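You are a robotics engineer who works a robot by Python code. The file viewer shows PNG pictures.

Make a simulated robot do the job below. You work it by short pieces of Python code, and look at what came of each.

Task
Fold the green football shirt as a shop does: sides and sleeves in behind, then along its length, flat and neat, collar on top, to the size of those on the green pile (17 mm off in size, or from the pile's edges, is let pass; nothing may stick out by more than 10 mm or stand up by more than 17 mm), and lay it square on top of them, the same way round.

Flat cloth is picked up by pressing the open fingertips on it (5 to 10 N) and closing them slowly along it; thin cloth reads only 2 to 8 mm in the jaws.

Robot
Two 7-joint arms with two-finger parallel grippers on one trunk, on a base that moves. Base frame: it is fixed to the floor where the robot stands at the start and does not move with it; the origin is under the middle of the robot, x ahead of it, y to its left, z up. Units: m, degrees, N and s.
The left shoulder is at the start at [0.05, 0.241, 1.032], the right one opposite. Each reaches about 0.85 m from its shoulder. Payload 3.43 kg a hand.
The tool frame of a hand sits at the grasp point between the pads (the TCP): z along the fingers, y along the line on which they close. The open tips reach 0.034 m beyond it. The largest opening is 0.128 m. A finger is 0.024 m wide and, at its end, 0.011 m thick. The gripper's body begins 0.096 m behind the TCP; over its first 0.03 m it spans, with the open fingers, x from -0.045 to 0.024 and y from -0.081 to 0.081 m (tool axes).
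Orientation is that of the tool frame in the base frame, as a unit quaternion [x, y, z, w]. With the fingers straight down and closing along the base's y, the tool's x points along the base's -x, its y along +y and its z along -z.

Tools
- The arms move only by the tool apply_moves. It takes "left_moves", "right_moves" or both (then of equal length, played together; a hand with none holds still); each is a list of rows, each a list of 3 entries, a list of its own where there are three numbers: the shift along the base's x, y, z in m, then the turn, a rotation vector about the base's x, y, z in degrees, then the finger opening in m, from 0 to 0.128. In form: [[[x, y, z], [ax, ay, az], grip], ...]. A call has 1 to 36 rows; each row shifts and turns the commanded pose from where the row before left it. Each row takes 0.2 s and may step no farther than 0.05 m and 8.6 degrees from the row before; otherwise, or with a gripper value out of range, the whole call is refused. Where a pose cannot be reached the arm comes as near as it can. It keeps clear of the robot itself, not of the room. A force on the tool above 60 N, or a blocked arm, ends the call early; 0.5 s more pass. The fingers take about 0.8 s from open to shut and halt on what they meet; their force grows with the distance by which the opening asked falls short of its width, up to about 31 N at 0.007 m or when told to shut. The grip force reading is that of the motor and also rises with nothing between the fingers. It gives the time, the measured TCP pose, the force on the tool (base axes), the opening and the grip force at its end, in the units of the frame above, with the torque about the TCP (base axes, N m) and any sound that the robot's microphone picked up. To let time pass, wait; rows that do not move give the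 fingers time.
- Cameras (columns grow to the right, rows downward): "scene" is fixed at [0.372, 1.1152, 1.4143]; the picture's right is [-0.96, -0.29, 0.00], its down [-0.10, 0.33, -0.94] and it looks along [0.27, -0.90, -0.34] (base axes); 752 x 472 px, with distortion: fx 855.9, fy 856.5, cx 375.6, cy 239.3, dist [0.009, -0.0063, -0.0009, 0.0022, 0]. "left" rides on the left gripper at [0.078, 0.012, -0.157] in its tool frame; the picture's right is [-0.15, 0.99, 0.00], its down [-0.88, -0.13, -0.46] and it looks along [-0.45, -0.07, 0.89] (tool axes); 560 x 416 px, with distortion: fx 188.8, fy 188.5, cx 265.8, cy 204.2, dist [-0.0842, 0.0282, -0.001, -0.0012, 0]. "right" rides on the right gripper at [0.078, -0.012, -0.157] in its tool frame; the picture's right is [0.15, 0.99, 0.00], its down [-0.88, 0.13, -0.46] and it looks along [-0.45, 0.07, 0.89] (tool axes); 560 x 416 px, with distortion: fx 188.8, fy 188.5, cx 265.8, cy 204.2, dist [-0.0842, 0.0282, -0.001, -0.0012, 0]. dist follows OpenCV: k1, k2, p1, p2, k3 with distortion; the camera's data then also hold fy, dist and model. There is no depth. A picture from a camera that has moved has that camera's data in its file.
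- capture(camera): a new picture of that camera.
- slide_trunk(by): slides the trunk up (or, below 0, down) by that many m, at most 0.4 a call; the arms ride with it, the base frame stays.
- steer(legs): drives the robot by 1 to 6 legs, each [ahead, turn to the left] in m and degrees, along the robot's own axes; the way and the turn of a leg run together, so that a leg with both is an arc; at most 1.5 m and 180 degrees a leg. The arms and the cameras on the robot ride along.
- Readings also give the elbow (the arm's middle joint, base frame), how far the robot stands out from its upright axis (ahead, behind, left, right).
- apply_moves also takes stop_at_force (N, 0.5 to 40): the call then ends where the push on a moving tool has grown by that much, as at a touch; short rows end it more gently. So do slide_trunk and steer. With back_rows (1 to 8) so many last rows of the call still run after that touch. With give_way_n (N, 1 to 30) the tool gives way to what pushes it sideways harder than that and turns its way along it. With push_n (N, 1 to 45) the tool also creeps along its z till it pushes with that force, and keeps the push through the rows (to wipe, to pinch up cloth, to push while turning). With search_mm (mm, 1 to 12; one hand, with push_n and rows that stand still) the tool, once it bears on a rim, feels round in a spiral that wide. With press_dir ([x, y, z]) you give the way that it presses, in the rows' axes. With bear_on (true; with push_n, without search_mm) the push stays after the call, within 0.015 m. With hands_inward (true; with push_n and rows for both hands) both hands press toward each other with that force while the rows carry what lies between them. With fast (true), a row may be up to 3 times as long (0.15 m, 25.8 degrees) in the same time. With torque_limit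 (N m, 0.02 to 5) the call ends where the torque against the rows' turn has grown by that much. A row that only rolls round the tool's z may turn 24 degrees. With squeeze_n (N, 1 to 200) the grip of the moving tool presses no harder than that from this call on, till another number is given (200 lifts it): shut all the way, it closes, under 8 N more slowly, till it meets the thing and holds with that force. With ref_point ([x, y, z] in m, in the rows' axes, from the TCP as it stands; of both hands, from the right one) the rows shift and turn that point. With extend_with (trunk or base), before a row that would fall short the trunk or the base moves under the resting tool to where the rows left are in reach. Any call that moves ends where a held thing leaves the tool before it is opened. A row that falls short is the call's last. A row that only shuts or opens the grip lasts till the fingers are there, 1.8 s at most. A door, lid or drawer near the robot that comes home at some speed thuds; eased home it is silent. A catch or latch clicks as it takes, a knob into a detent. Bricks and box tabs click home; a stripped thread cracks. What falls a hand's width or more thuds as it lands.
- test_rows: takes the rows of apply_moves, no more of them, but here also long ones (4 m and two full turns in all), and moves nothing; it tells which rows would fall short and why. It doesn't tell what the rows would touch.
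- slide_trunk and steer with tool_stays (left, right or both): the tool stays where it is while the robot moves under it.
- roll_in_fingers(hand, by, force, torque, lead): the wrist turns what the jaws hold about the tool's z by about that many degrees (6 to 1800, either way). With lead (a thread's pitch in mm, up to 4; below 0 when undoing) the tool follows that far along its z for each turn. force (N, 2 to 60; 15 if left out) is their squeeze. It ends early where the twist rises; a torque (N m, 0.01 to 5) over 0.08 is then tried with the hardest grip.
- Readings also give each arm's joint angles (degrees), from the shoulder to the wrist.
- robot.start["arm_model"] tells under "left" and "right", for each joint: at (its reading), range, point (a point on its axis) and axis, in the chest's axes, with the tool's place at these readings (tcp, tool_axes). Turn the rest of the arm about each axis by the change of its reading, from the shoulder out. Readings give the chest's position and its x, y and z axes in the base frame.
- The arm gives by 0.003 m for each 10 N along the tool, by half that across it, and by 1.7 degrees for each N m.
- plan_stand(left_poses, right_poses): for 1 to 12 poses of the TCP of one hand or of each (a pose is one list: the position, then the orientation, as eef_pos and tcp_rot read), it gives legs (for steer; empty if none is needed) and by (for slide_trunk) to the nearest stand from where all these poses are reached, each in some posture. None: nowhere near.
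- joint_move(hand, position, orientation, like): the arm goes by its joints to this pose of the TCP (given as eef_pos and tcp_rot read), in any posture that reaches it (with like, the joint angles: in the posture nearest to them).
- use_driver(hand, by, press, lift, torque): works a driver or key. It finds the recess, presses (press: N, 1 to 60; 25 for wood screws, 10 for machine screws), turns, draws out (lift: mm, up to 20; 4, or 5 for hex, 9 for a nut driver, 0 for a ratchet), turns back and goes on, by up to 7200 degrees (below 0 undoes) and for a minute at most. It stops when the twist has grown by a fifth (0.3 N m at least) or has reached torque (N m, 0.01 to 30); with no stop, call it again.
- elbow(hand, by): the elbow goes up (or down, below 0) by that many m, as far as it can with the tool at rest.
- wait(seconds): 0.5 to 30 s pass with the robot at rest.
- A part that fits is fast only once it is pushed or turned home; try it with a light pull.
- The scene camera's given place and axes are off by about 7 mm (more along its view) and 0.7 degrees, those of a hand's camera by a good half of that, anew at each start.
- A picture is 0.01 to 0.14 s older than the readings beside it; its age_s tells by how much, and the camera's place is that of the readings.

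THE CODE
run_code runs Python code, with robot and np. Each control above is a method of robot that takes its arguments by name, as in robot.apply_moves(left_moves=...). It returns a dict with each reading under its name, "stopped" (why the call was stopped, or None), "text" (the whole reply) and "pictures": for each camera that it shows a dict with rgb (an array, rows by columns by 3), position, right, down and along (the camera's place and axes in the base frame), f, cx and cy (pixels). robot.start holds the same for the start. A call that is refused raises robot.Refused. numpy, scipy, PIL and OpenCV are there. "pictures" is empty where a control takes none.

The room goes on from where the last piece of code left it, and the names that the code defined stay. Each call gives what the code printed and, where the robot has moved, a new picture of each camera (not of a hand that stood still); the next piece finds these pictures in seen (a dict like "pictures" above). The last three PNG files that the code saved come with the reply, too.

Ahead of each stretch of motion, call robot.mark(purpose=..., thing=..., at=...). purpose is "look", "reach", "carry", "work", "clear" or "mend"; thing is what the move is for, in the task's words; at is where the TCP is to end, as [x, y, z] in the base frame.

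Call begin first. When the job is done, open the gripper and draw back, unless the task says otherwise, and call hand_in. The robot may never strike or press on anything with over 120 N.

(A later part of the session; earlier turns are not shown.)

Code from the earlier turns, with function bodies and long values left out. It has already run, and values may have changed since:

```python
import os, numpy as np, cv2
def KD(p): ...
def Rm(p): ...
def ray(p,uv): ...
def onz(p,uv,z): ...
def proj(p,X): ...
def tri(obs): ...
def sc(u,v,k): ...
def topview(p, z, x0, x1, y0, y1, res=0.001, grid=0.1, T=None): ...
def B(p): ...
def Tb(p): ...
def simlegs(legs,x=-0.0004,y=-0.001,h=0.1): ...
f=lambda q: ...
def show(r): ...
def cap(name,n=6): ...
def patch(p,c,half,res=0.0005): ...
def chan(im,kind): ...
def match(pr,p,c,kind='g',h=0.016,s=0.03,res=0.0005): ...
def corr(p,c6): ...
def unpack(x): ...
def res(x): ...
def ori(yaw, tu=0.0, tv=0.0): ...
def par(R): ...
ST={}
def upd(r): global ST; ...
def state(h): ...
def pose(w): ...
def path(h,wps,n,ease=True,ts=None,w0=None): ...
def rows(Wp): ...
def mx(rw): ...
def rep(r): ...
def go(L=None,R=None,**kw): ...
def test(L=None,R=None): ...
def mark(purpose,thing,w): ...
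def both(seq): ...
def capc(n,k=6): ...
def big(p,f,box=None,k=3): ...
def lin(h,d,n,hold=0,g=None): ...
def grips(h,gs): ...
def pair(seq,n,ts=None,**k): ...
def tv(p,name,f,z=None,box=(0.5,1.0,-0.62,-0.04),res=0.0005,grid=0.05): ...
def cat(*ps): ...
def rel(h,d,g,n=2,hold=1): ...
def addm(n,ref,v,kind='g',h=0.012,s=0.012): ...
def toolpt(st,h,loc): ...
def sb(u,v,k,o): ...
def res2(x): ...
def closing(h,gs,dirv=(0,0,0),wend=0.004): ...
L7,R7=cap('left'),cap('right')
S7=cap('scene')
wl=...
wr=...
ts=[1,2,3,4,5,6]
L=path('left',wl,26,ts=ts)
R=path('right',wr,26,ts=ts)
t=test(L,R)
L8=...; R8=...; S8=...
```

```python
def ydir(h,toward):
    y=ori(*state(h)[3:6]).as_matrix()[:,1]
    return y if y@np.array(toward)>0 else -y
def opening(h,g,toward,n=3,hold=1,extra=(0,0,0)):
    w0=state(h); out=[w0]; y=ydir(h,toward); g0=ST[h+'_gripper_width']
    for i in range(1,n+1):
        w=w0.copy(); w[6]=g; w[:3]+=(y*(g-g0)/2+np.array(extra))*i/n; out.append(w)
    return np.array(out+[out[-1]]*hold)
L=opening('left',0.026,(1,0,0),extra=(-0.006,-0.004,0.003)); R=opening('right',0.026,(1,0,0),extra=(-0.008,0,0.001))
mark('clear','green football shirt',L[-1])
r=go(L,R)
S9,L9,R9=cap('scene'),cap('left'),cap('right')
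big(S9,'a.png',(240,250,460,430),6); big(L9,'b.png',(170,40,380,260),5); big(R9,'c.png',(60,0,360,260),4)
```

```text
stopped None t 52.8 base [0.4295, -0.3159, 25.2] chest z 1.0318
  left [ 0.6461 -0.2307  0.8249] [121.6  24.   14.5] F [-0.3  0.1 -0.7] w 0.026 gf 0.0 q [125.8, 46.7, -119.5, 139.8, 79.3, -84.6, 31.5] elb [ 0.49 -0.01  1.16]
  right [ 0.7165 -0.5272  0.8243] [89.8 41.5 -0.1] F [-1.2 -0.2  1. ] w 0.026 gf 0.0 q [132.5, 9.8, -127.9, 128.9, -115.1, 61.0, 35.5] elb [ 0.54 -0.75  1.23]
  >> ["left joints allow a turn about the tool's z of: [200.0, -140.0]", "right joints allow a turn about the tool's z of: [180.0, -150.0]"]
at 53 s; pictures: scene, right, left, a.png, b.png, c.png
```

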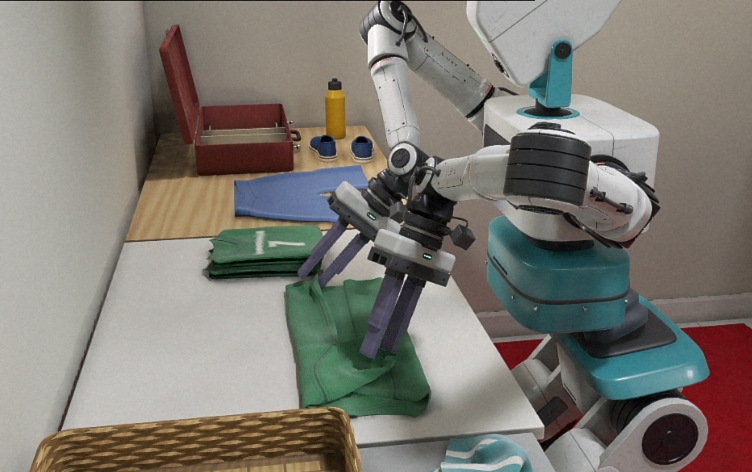

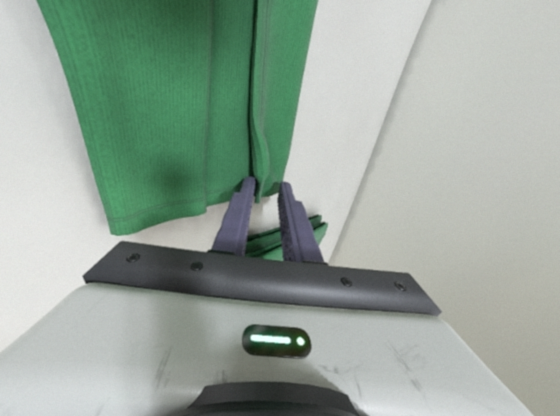

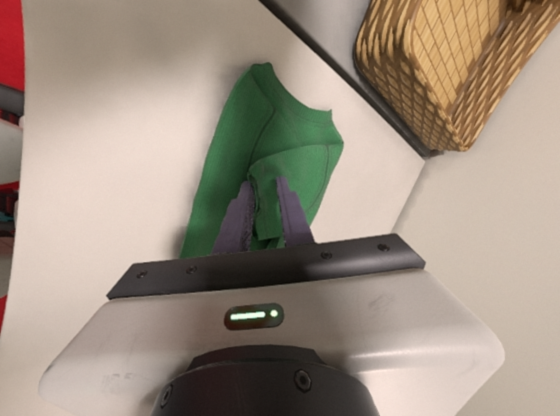

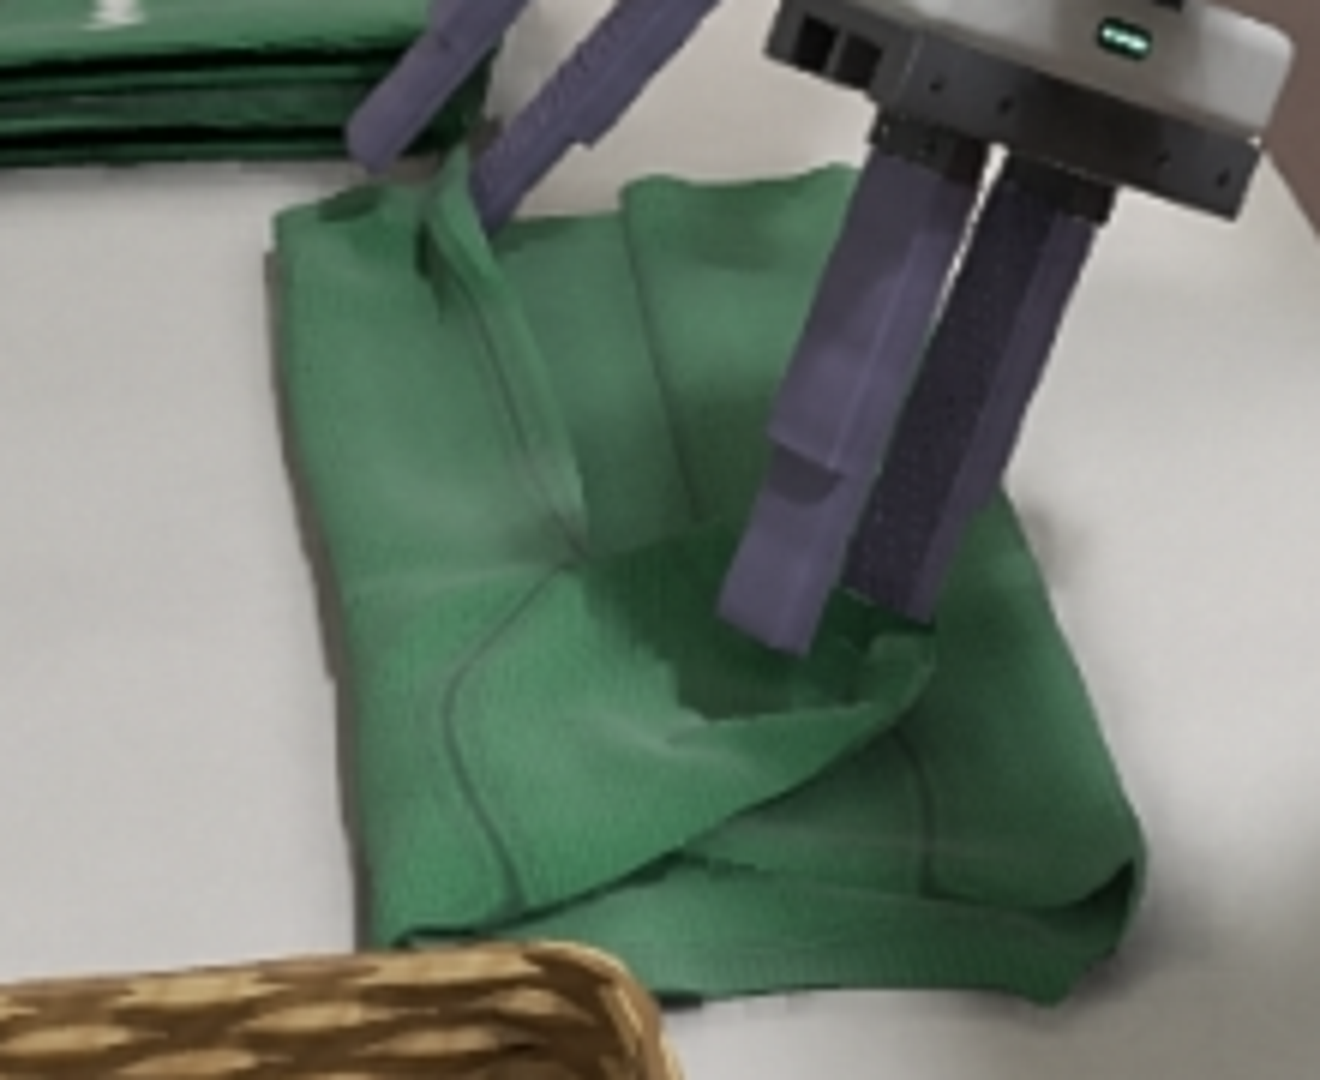

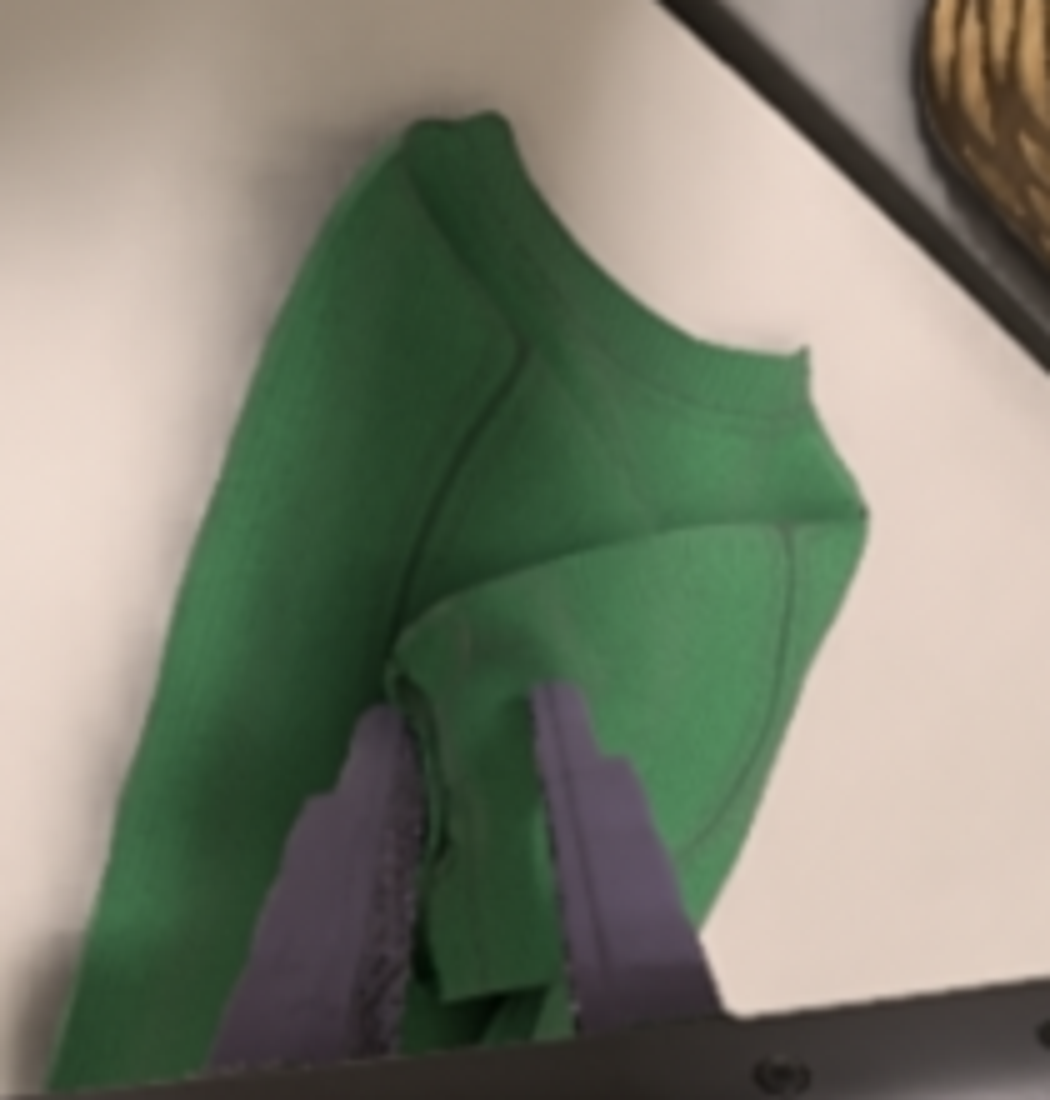

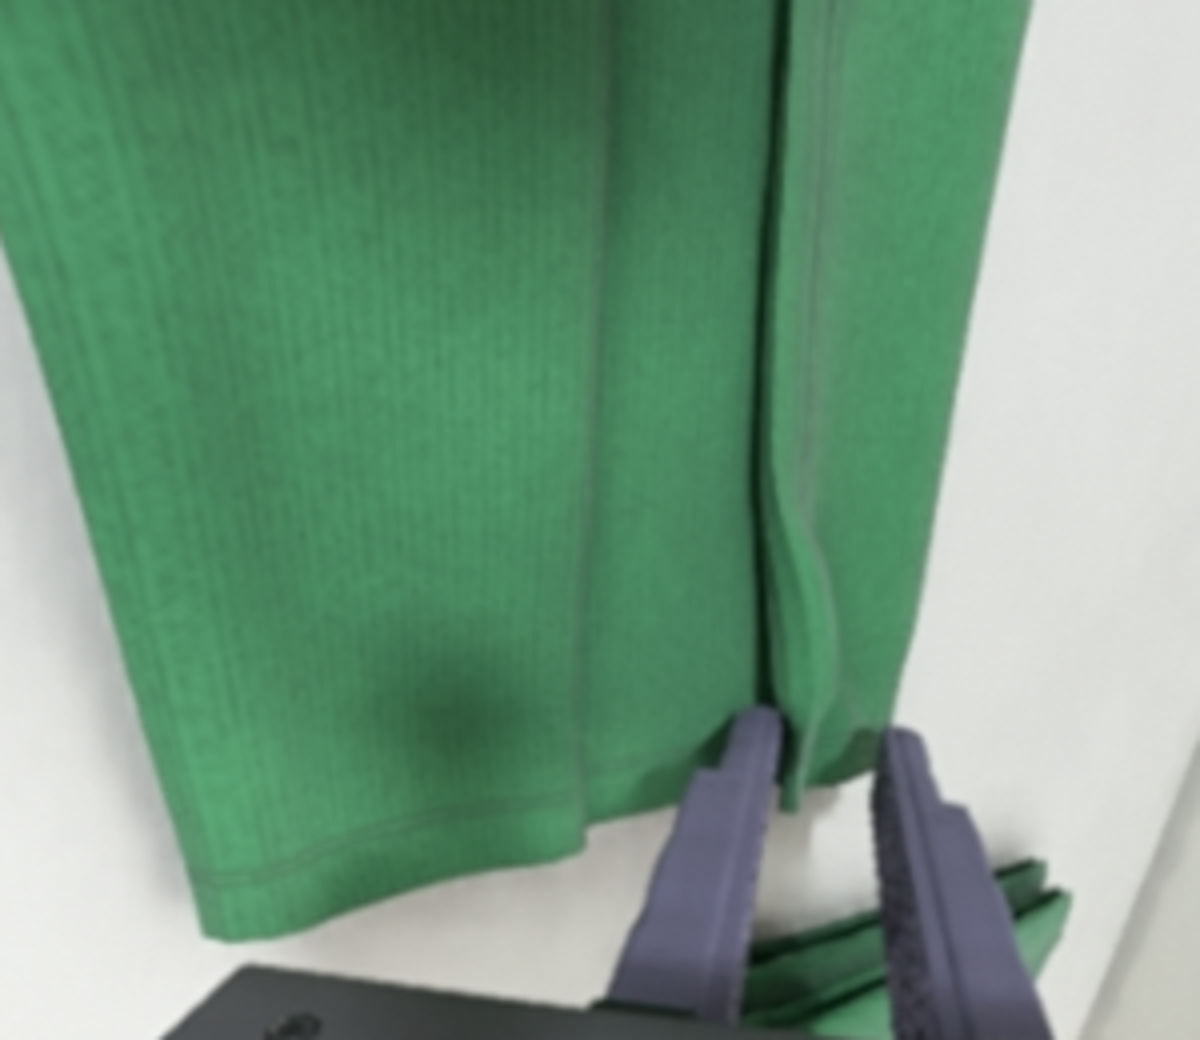

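```python
dl=np.array([-np.cos(np.radians(32)),-np.sin(np.radians(32))])
c0=state('left')[:2]
wl=[[*(c0+dl*0.004),0.818,122,8,5,0.026],[*(c0+dl*0.024),0.815,122,1,0.6,0.026],[*(c0+dl*0.043),0.814,122,0,0,0.026],[*(c0+dl*0.046),0.809,122,0,0,0.026]]
wr=[[0.708,-0.522,0.816,90,14,0,0.026],[0.687,-0.518,0.812,90,2,0,0.026],[0.671,-0.516,0.811,90,0,0,0.026],[0.669,-0.516,0.806,90,0,0,0.026]]
ts=[5,8,10.5,12]
L=path('left',wl,14,ts=ts); R=path('right',wr,14,ts=ts); print(mx(rows(L)),mx(rows(R)),L[-1])
t=test(L,R)
if 'every row' in t['text']:
    mark('work','green football shirt',wl[-1])
    r=go(L,R)
    S9,L9,R9=cap('scene'),cap('left'),cap('right')
    big(S9,'a.png',(240,250,460,430),6); big(L9,'b.png',(170,40,380,260),5); big(R9,'c.png',(120,0,420,260),4)
```

```text
(np.float64(0.0087), np.float64(3.98)) (np.float64(0.0073), np.float64(5.89)) [  0.6071  -0.2551   0.809  122.       0.       0.       0.026 ]
every row is in reach
stopped None t 56.0 base [0.4295, -0.3159, 25.2] chest z 1.032
  left [ 0.6067 -0.2548  0.8085] [122.1   0.3   0.3] F [-1.1 -0.5 -0.8] w 0.026 gf 0.1 q [121.2, 53.6, -115.7, 126.9, 104.3, -79.8, 10.0] elb [0.48 0.01 1.13]
  right [ 0.6699 -0.516   0.8064] [90.4 -0.   0. ] F [-1.  -0.7  3.6] w 0.0263 gf 0.1 q [120.8, 16.0, -118.3, 101.0, -62.5, 68.2, -18.2] elb [ 0.57 -0.78  1.18]
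  >> ["left joints allow a turn about the tool's z of: [180.0, -170.0]", "right joints allow a turn about the tool's z of: [210.0, -160.0]"]
at 56 s; pictures: scene, right, left, a.png, b.png, c.png
```

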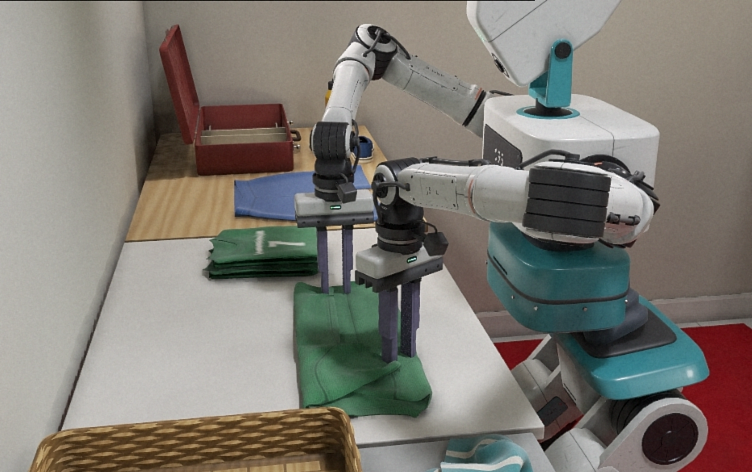

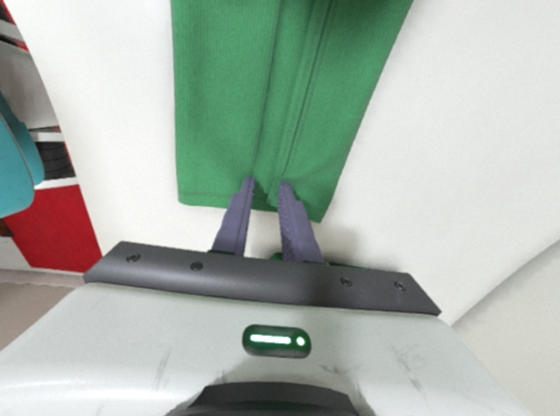

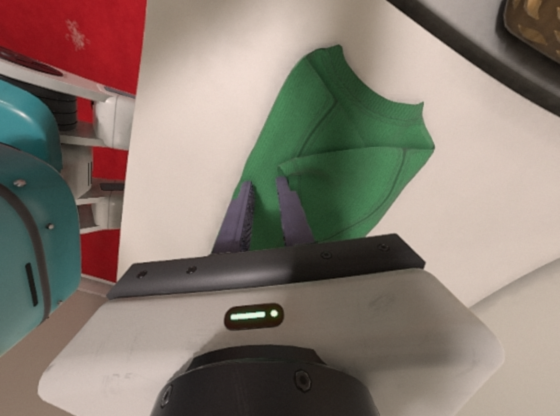

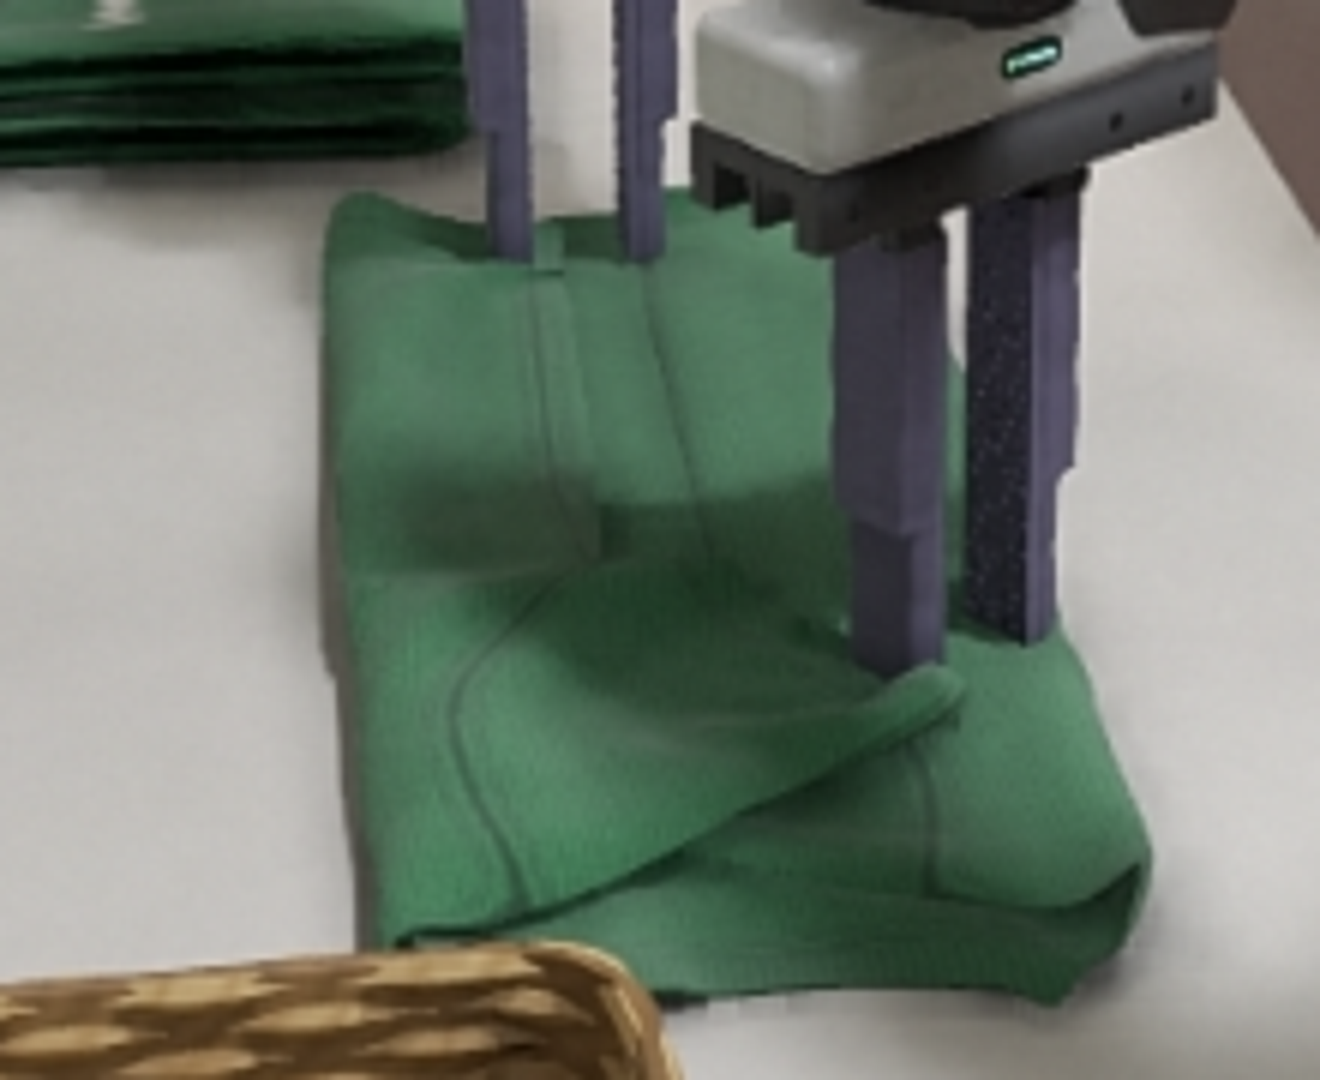

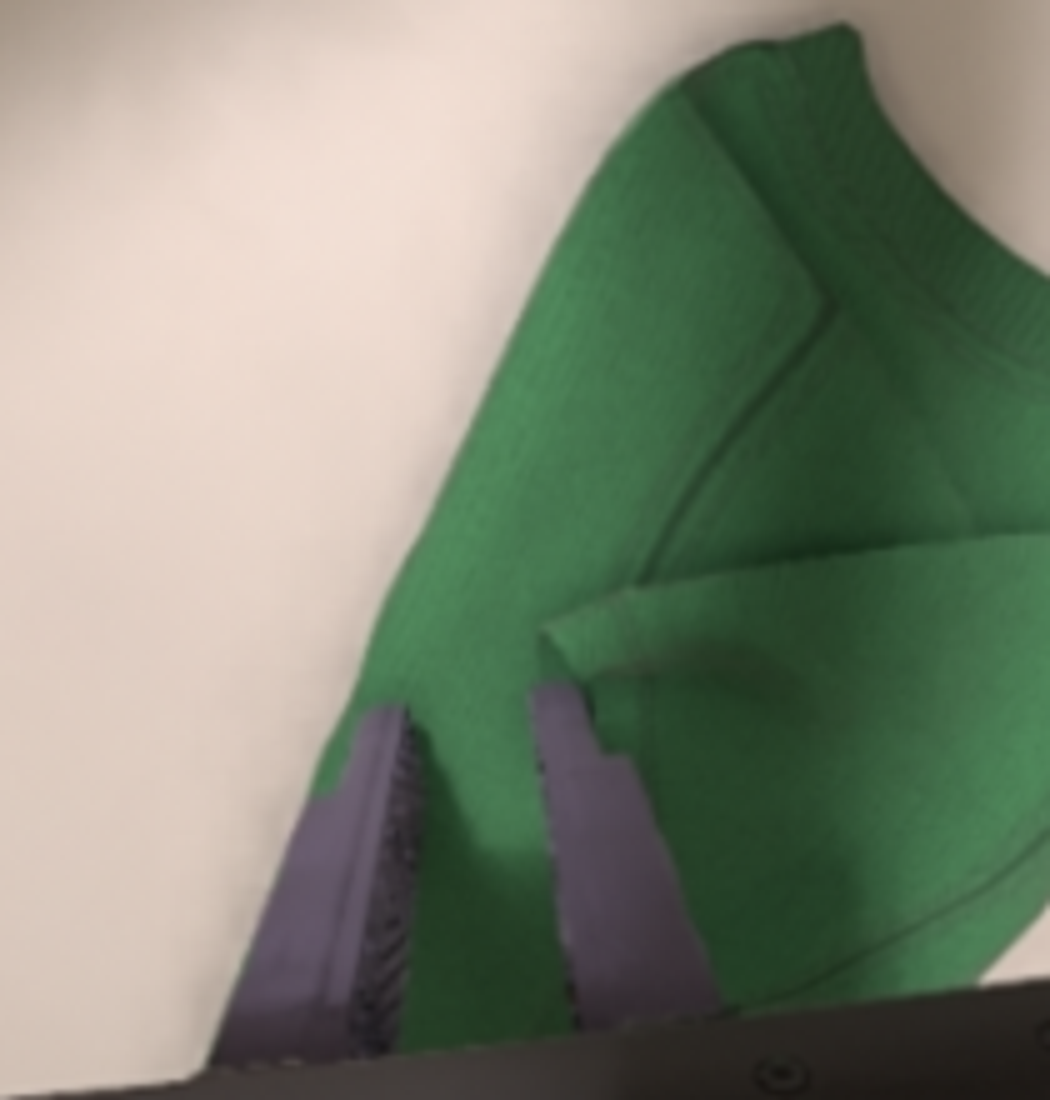

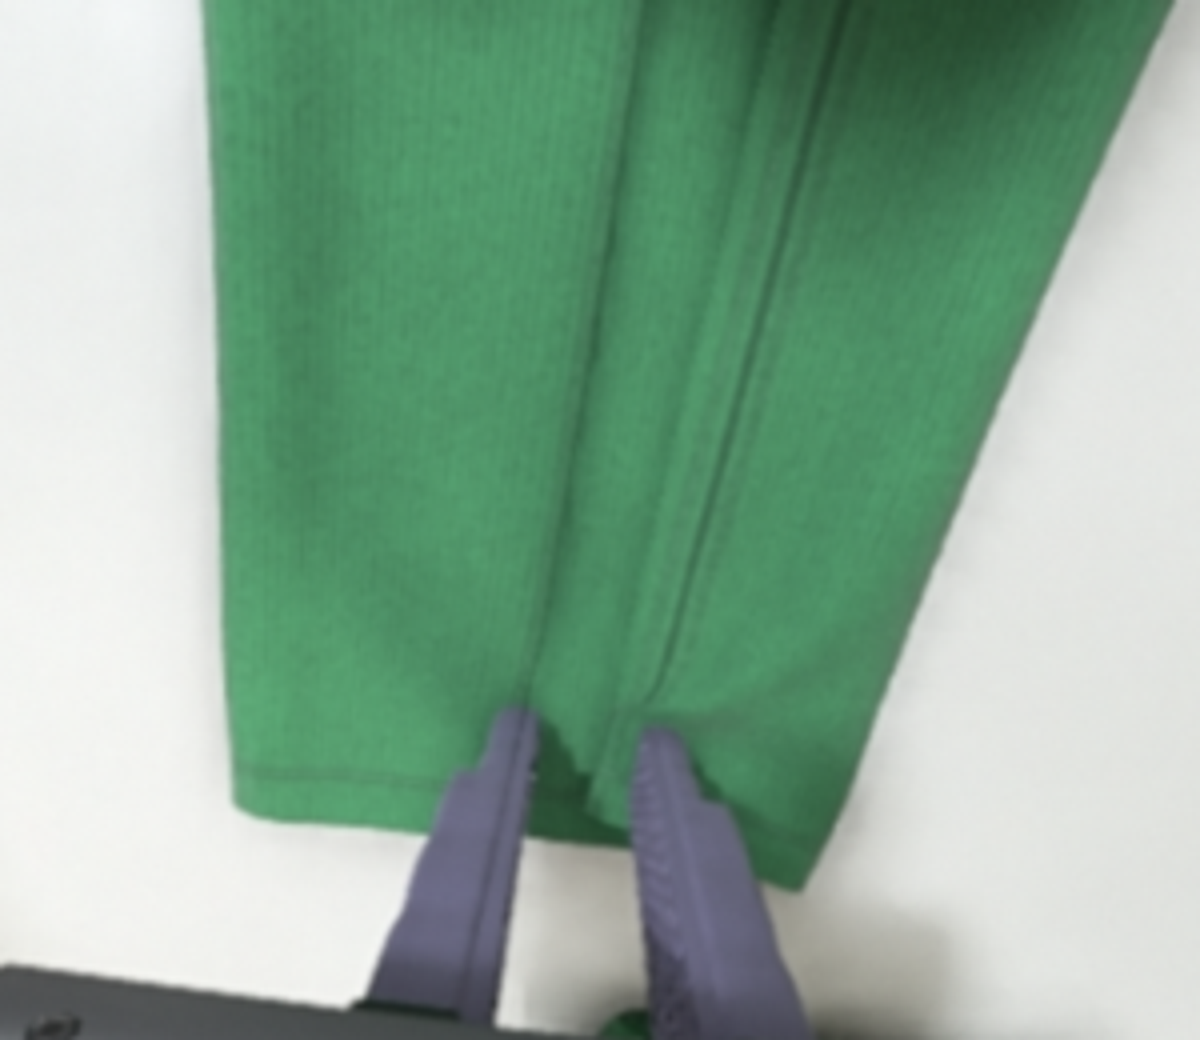

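```python
sl=state('left'); sr=state('right'); print(sl,sr)
UL,UR=0.728,0.604
l=[sl,[0.62,-0.26,0.88,110,0,0,0.03],[0.72,-0.36,0.92,50,0,0,0.03],[UL+0.01,-0.48,0.91,0,0,0,0.03],[UL,-0.53,0.80,0,0,0,0.03],[UL,-0.50,0.90,0,0,0,0],[UL,-0.42,0.97,0,0,0,0],[UL,-0.33,0.99,0,0,0,0],[UL,-0.23,0.95,0,0,-12,0],[UL,-0.17,0.88,0,0,-22,0],[UL,-0.15,0.825,0,0,-28,0],[UL,-0.10,0.815,0,0,0,0.026]]
rr=[sr,[0.66,-0.52,0.88,105,0,0,0.03],[0.61,-0.53,0.92,165,0,0,0.03],[UR,-0.53,0.91,180,0,0,0.03],[UR,-0.53,0.80,180,0,0,0.03],[UR,-0.50,0.90,180,0,0,0],[UR,-0.42,0.97,180,0,0,0],[UR,-0.33,0.99,180,0,0,0],[UR,-0.23,0.95,180,0,3,0],[UR,-0.17,0.88,180,0,10,0],[UR,-0.15,0.825,180,0,13,0],[UR,-0.10,0.815,180,0,24,0.026]]
t=test(l,rr)
```

```text
[  0.6067  -0.2548   0.8085 122.0696   0.3043   0.3426   0.026 ] [ 0.6699 -0.516   0.8064 90.4342 -0.      0.      0.026 ]
right hand would fall short: row 8, 9, 10, 11 (row 8: the arm would meet the robot's body; short by 0.105 m and 3.0 degrees; no clear posture reaches the last pose from here; with extend_with the robot looks for a place from which the rows are in reach)
at 56 s; pictures: scene
```

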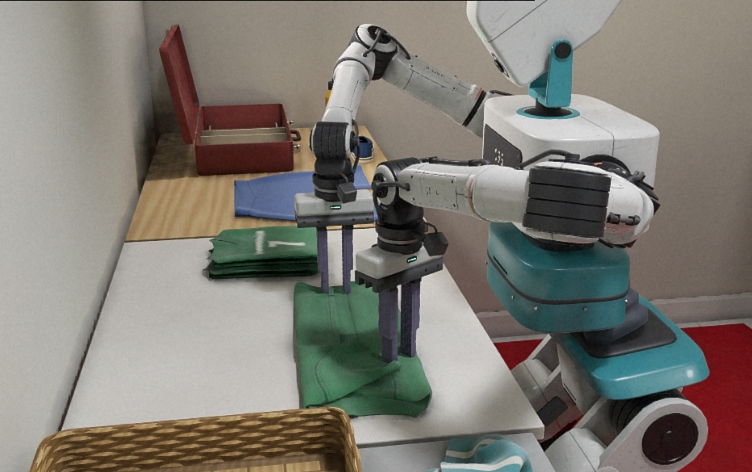

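```python
pre_l=[sl,[0.62,-0.26,0.88,110,0,0,0.03],[0.72,-0.36,0.92,50,0,0,0.03],[UL+0.01,-0.48,0.91,0,0,0,0.03],[UL,-0.53,0.80,0,0,0,0.03]]
pre_r=[sr,[0.66,-0.52,0.88,105,0,0,0.03],[0.61,-0.53,0.92,165,0,0,0.03],[UR,-0.53,0.91,180,0,0,0.03],[UR,-0.53,0.80,180,0,0,0.03]]
for vend,tl,tr in ((-0.36,-25,-10),(-0.36,-25,0),(-0.38,-30,-20),(-0.34,-25,0),(-0.40,-35,-30)):
    vtop=vend-0.17
    l=pre_l+[[UL,-0.53,0.90,0,0,0,0],[UL,vtop,1.0,0,0,0,0],[UL,vtop+0.08,0.975,0,0,tl*0.4,0],[UL,vend-0.025,0.89,0,0,tl*0.8,0],[UL,vend,0.825,0,0,tl,0],[UL,vend+0.05,0.815,0,0,0,0.026]]
    rr=pre_r+[[UR,-0.53,0.90,180,0,0,0],[UR,vtop,1.0,180,0,0,0],[UR,vtop+0.08,0.975,180,0,tr*0.4,0],[UR,vend-0.025,0.89,180,0,tr*0.8,0],[UR,vend,0.825,180,0,tr,0],[UR,vend+0.05,0.815,180,0,0,0.026]]
    print(vend,tl,tr,end=': '); t=test(l,rr)
```

```text
-0.36 -25 -10: every row is in reach
-0.36 -25 0: every row is in reach
-0.38 -30 -20: right hand would fall short: row 9 (row 9: the arm would meet the robot's body; short by 0.024 m and 1.0 degrees; another posture of the arm reaches the last pose; with extend_with the robot looks for a place from which the rows are in reach)
-0.34 -25 0: right hand would fall short: row 10 (row 10: the arm would meet the robot's body; short by 0.009 m and 0.0 degrees; no clear posture reaches the last pose from here; it does with the tool turned by [5.0, 14.0, 0.0] degrees about the base axes; with extend_with the robot looks for a place from which the rows are in reach)
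-0.4 -35 -30: left hand would fall short: row 6 (row 6: the arm would meet the robot's body; short by 0.018 m and 0.0 degrees; another posture of the arm reaches the last pose; with extend_with the robot looks for a place from which the rows are in reach)
right hand would fall short: row 9, 10 (row 9: the arm would meet the robot's body; short by 0.06 m and 5.0 degrees; another posture of the arm reaches the last pose; with extend_with the robot looks for a place from which the rows are in reach)
at 56 s; pictures: scene
```

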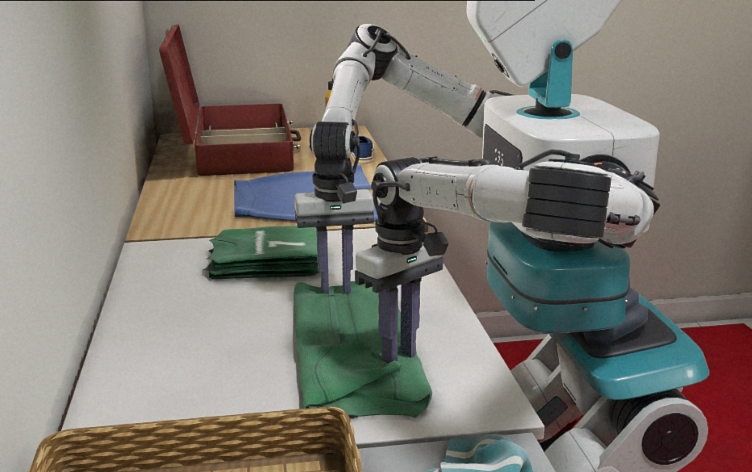

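```python
G2=0.030
wl=[[0.612,-0.257,0.85,116,0,0,0.03],[0.70,-0.32,0.905,62,0,0,0.03],[UL+0.008,-0.44,0.90,8,0,0,G2],[UL+0.003,-0.49,0.885,0,0,0,G2]]
wr=[[0.665,-0.517,0.85,96,0,0,0.03],[0.625,-0.53,0.895,145,0,0,0.03],[UR,-0.53,0.893,178,0,0,G2],[UR,-0.528,0.885,180,0,0,G2]]
ts=[2.2,9,16,19]
L=path('left',wl,22,ts=ts); R=path('right',wr,22,ts=ts); print(mx(rows(L)),mx(rows(R)))
if max(mx(rows(L))[1],mx(rows(R))[1])>8.5:
    L=path('left',wl,25,ts=ts); R=path('right',wr,25,ts=ts); print(mx(rows(L)),mx(rows(R)))
t=test(L,R)
if 'every row' in t['text']:
    mark('reach','hem of the green football shirt',wl[-1])
    r=go(L,R)
    S10,L10,R10=cap('scene'),cap('left'),cap('right')
    big(S10,'a.png',(240,250,460,430),6)
    tv(R10,'right','b.png',z=0.806,box=(0.53,0.83,-0.62,-0.06),res=0.0004,grid=0.02); tv(L10,'left','c.png',z=0.806,box=(0.53,0.83,-0.62,-0.06),res=0.0004,grid=0.02)
```

```text
(np.float64(0.021), np.float64(9.03)) (np.float64(0.0188), np.float64(8.35))
(np.float64(0.0182), np.float64(7.84)) (np.float64(0.0171), np.float64(7.24))
every row is in reach
stopped None t 61.4 base [0.4295, -0.3159, 25.2] chest z 1.0315
  left [ 0.7318 -0.49    0.8855] [-0.  -0.1  0.2] F [-1.   1.6  0.1] w 0.0299 gf 0.1 q [109.4, 4.3, -95.1, 70.9, 109.5, -93.3, -113.6] elb [ 0.59 -0.22  1.13]
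  right [ 0.6037 -0.5281  0.8845] [179.5   0.1   0.3] F [-0.9  0.3  3.5] w 0.0302 gf 0.1 q [120.1, 25.3, -98.4, 112.3, -63.1, 84.4, -95.8] elb [ 0.55 -0.83  1.17]
  >> ["left joints allow a turn about the tool's z of: [60.0, -310.0]", "right joints allow a turn about the tool's z of: [310.0, -80.0]"]
at 61 s; pictures: scene, right, left, a.png, b.png, c.png
```

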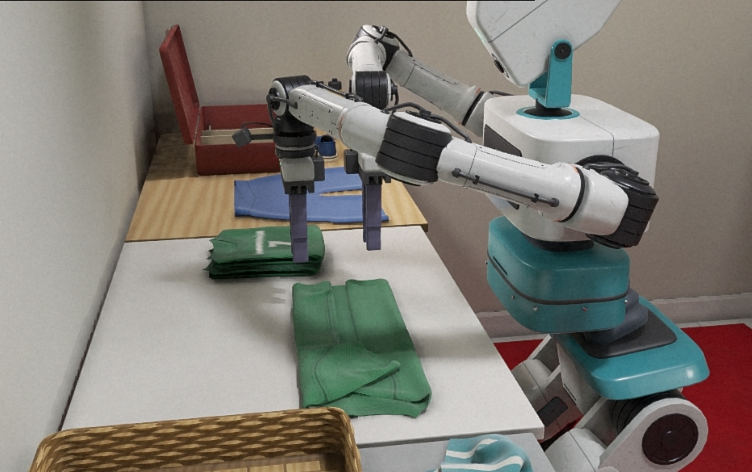

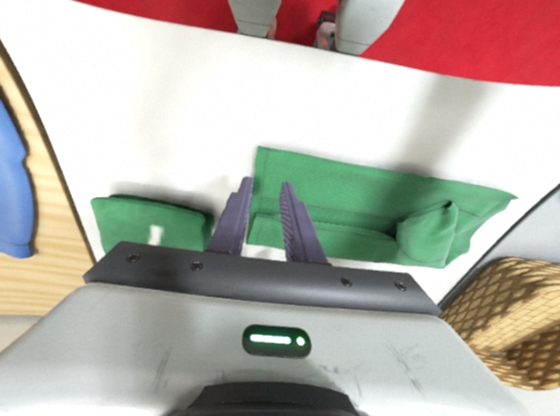

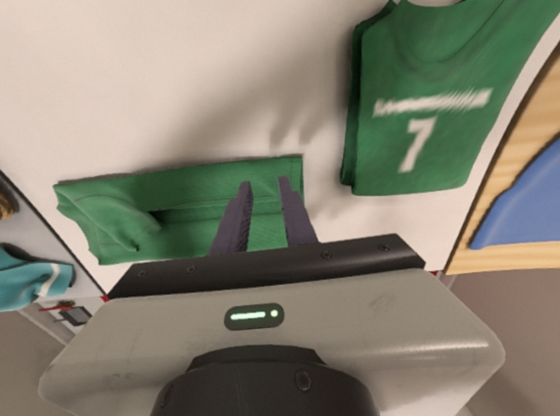

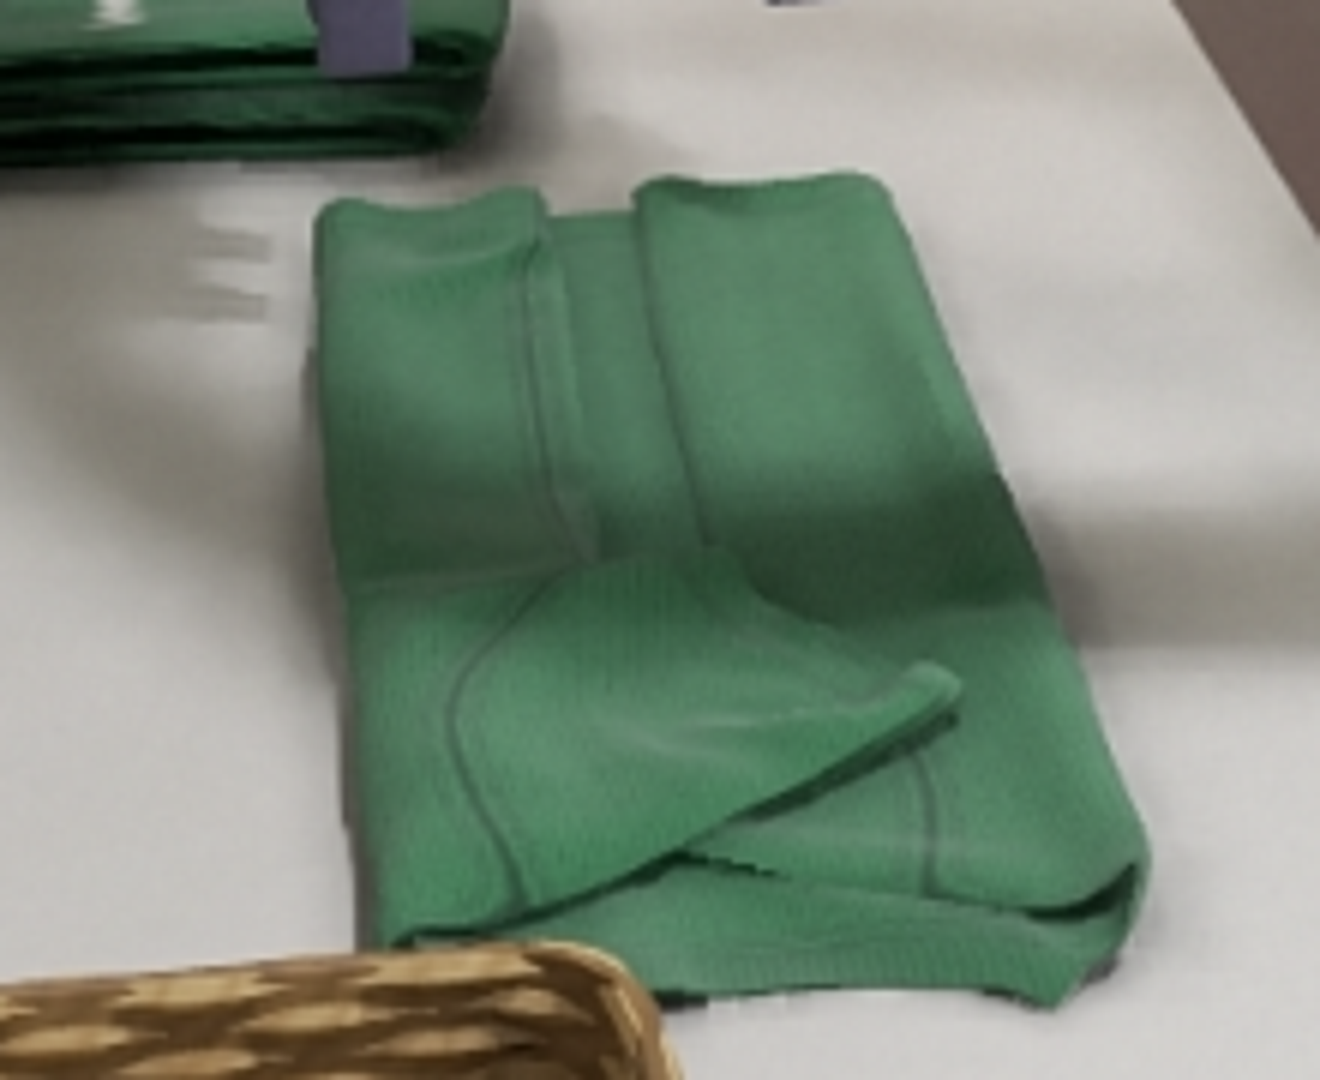

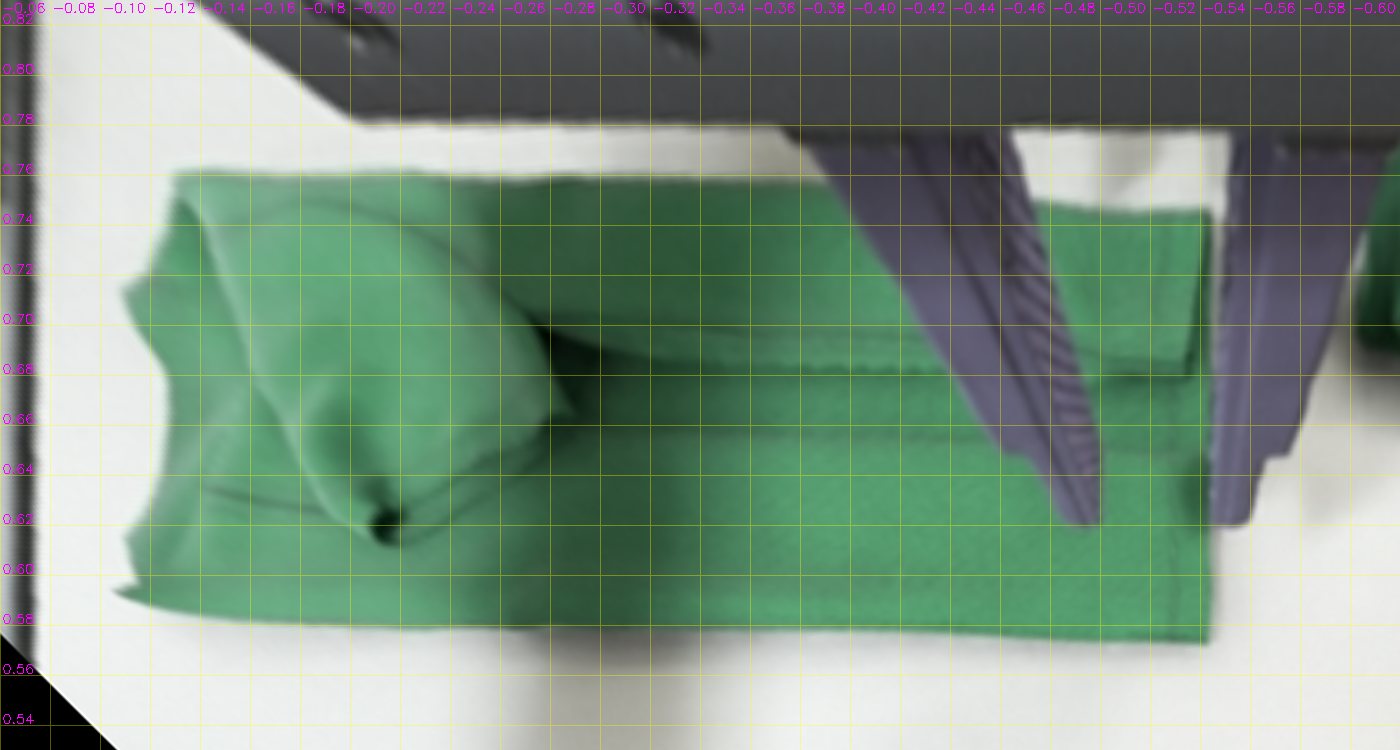

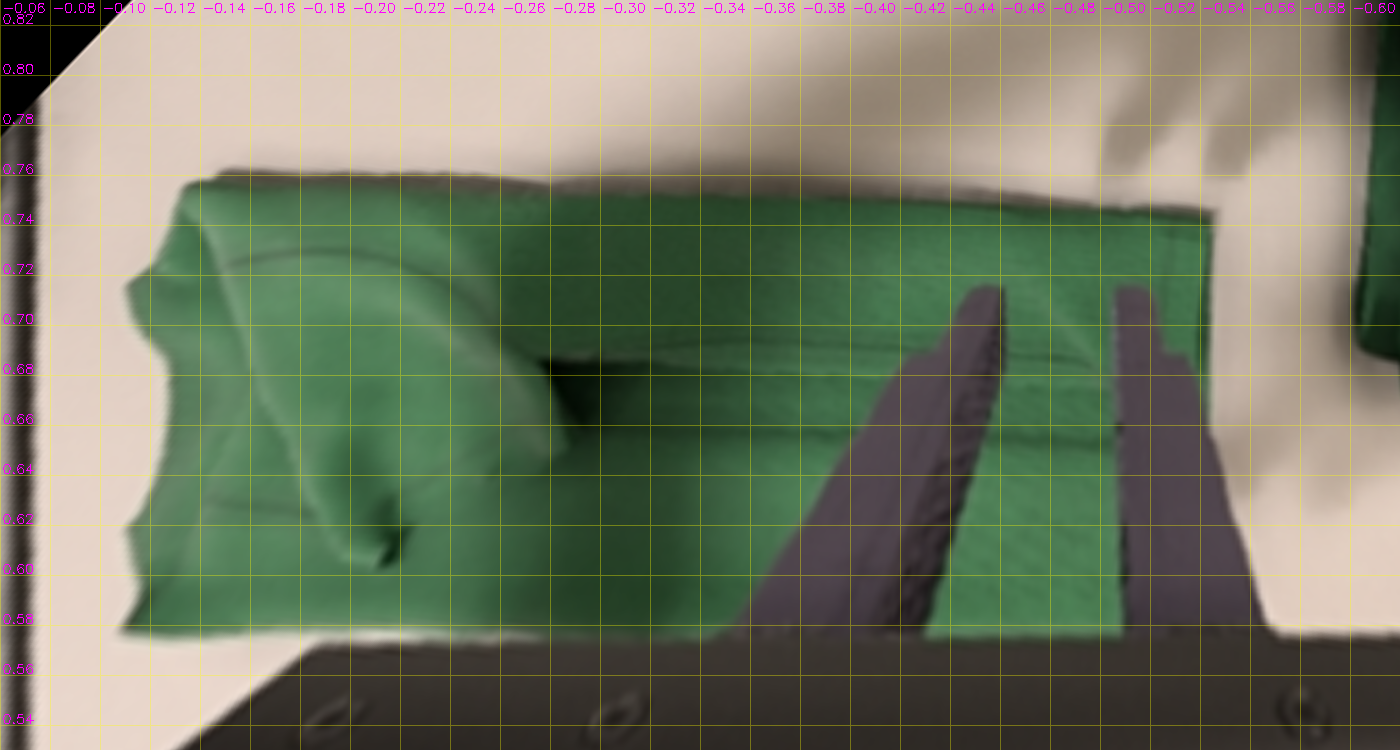

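```python
UL,UR=0.7205,0.5995; VH=-0.521
wl=[UL,VH,0.812,0,0,0,G2]; wr=[UR,VH,0.812,180,0,0,G2]
L=path('left',[[UL+0.002,VH+0.003,0.842,0,0,0,G2],wl],7,ts=[0.62,1]); R=path('right',[[UR,VH-0.001,0.842,180,0,0,G2],wr],7,ts=[0.62,1])
t=test(L,R)
if 'every row' in t['text']:
    mark('reach','hem of the green football shirt',[UL,VH,0.805,0,0,0,G2])
    r=go(L,R)
    r=go(lin('left',[0,0,-0.004],1,4),lin('right',[0,0,-0.004],1,4),push_n=7)
    L11,R11=cap('left'),cap('right')
    big(L11,'a.png',(170,110,380,260),6); big(R11,'b.png',(170,110,380,260),6)
    tv(L10,'left','c.png',z=0.833,box=(0.64,0.94,-0.84,-0.54),res=0.0003,grid=0.02)
```

```text
every row is in reach
stopped None t 63.1 base [0.4295, -0.3159, 25.2] chest z 1.0326
  left [ 0.72   -0.5212  0.8118] [ 0.1 -0.1 -0.1] F [-0.3  0.4  0. ] w 0.0299 gf 0.0 q [102.9, 0.7, -98.7, 73.2, 105.1, -85.7, -109.0] elb [ 0.6  -0.24  1.1 ]
  right [ 0.5993 -0.5211  0.8121] [180.    0.   -0.4] F [-1.3 -0.3  1.3] w 0.0302 gf 0.1 q [114.0, 22.7, -104.7, 116.1, -71.9, 76.5, -91.7] elb [ 0.57 -0.81  1.15]
  >> ["left joints allow a turn about the tool's z of: [60.0, -170.0]", "right joints allow a turn about the tool's z of: [170.0, -80.0]"]
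stopped None t 64.4 base [0.4295, -0.3159, 25.2] chest z 1.0327
  left [ 0.72   -0.5215  0.804 ] [ 0.1 -0.  -0.2] F [-0.7  2.   7.1] w 0.0299 gf 0.7 q [102.0, 0.8, -99.0, 73.4, 104.2, -85.0, -108.8] elb [ 0.61 -0.24  1.09]
  right [ 0.5988 -0.5211  0.8054] [180.    0.1  -0.2] F [-0.9  0.3  5.1] w 0.0302 gf 0.0 q [113.3, 22.6, -105.3, 116.4, -73.0, 75.8, -91.3] elb [ 0.57 -0.81  1.14]
  >> ["left joints allow a turn about the tool's z of: [60.0, -300.0]", "right joints allow a turn about the tool's z of: [170.0, -80.0]"]
at 64 s; pictures: scene, right, left, a.png, b.png, c.png
```

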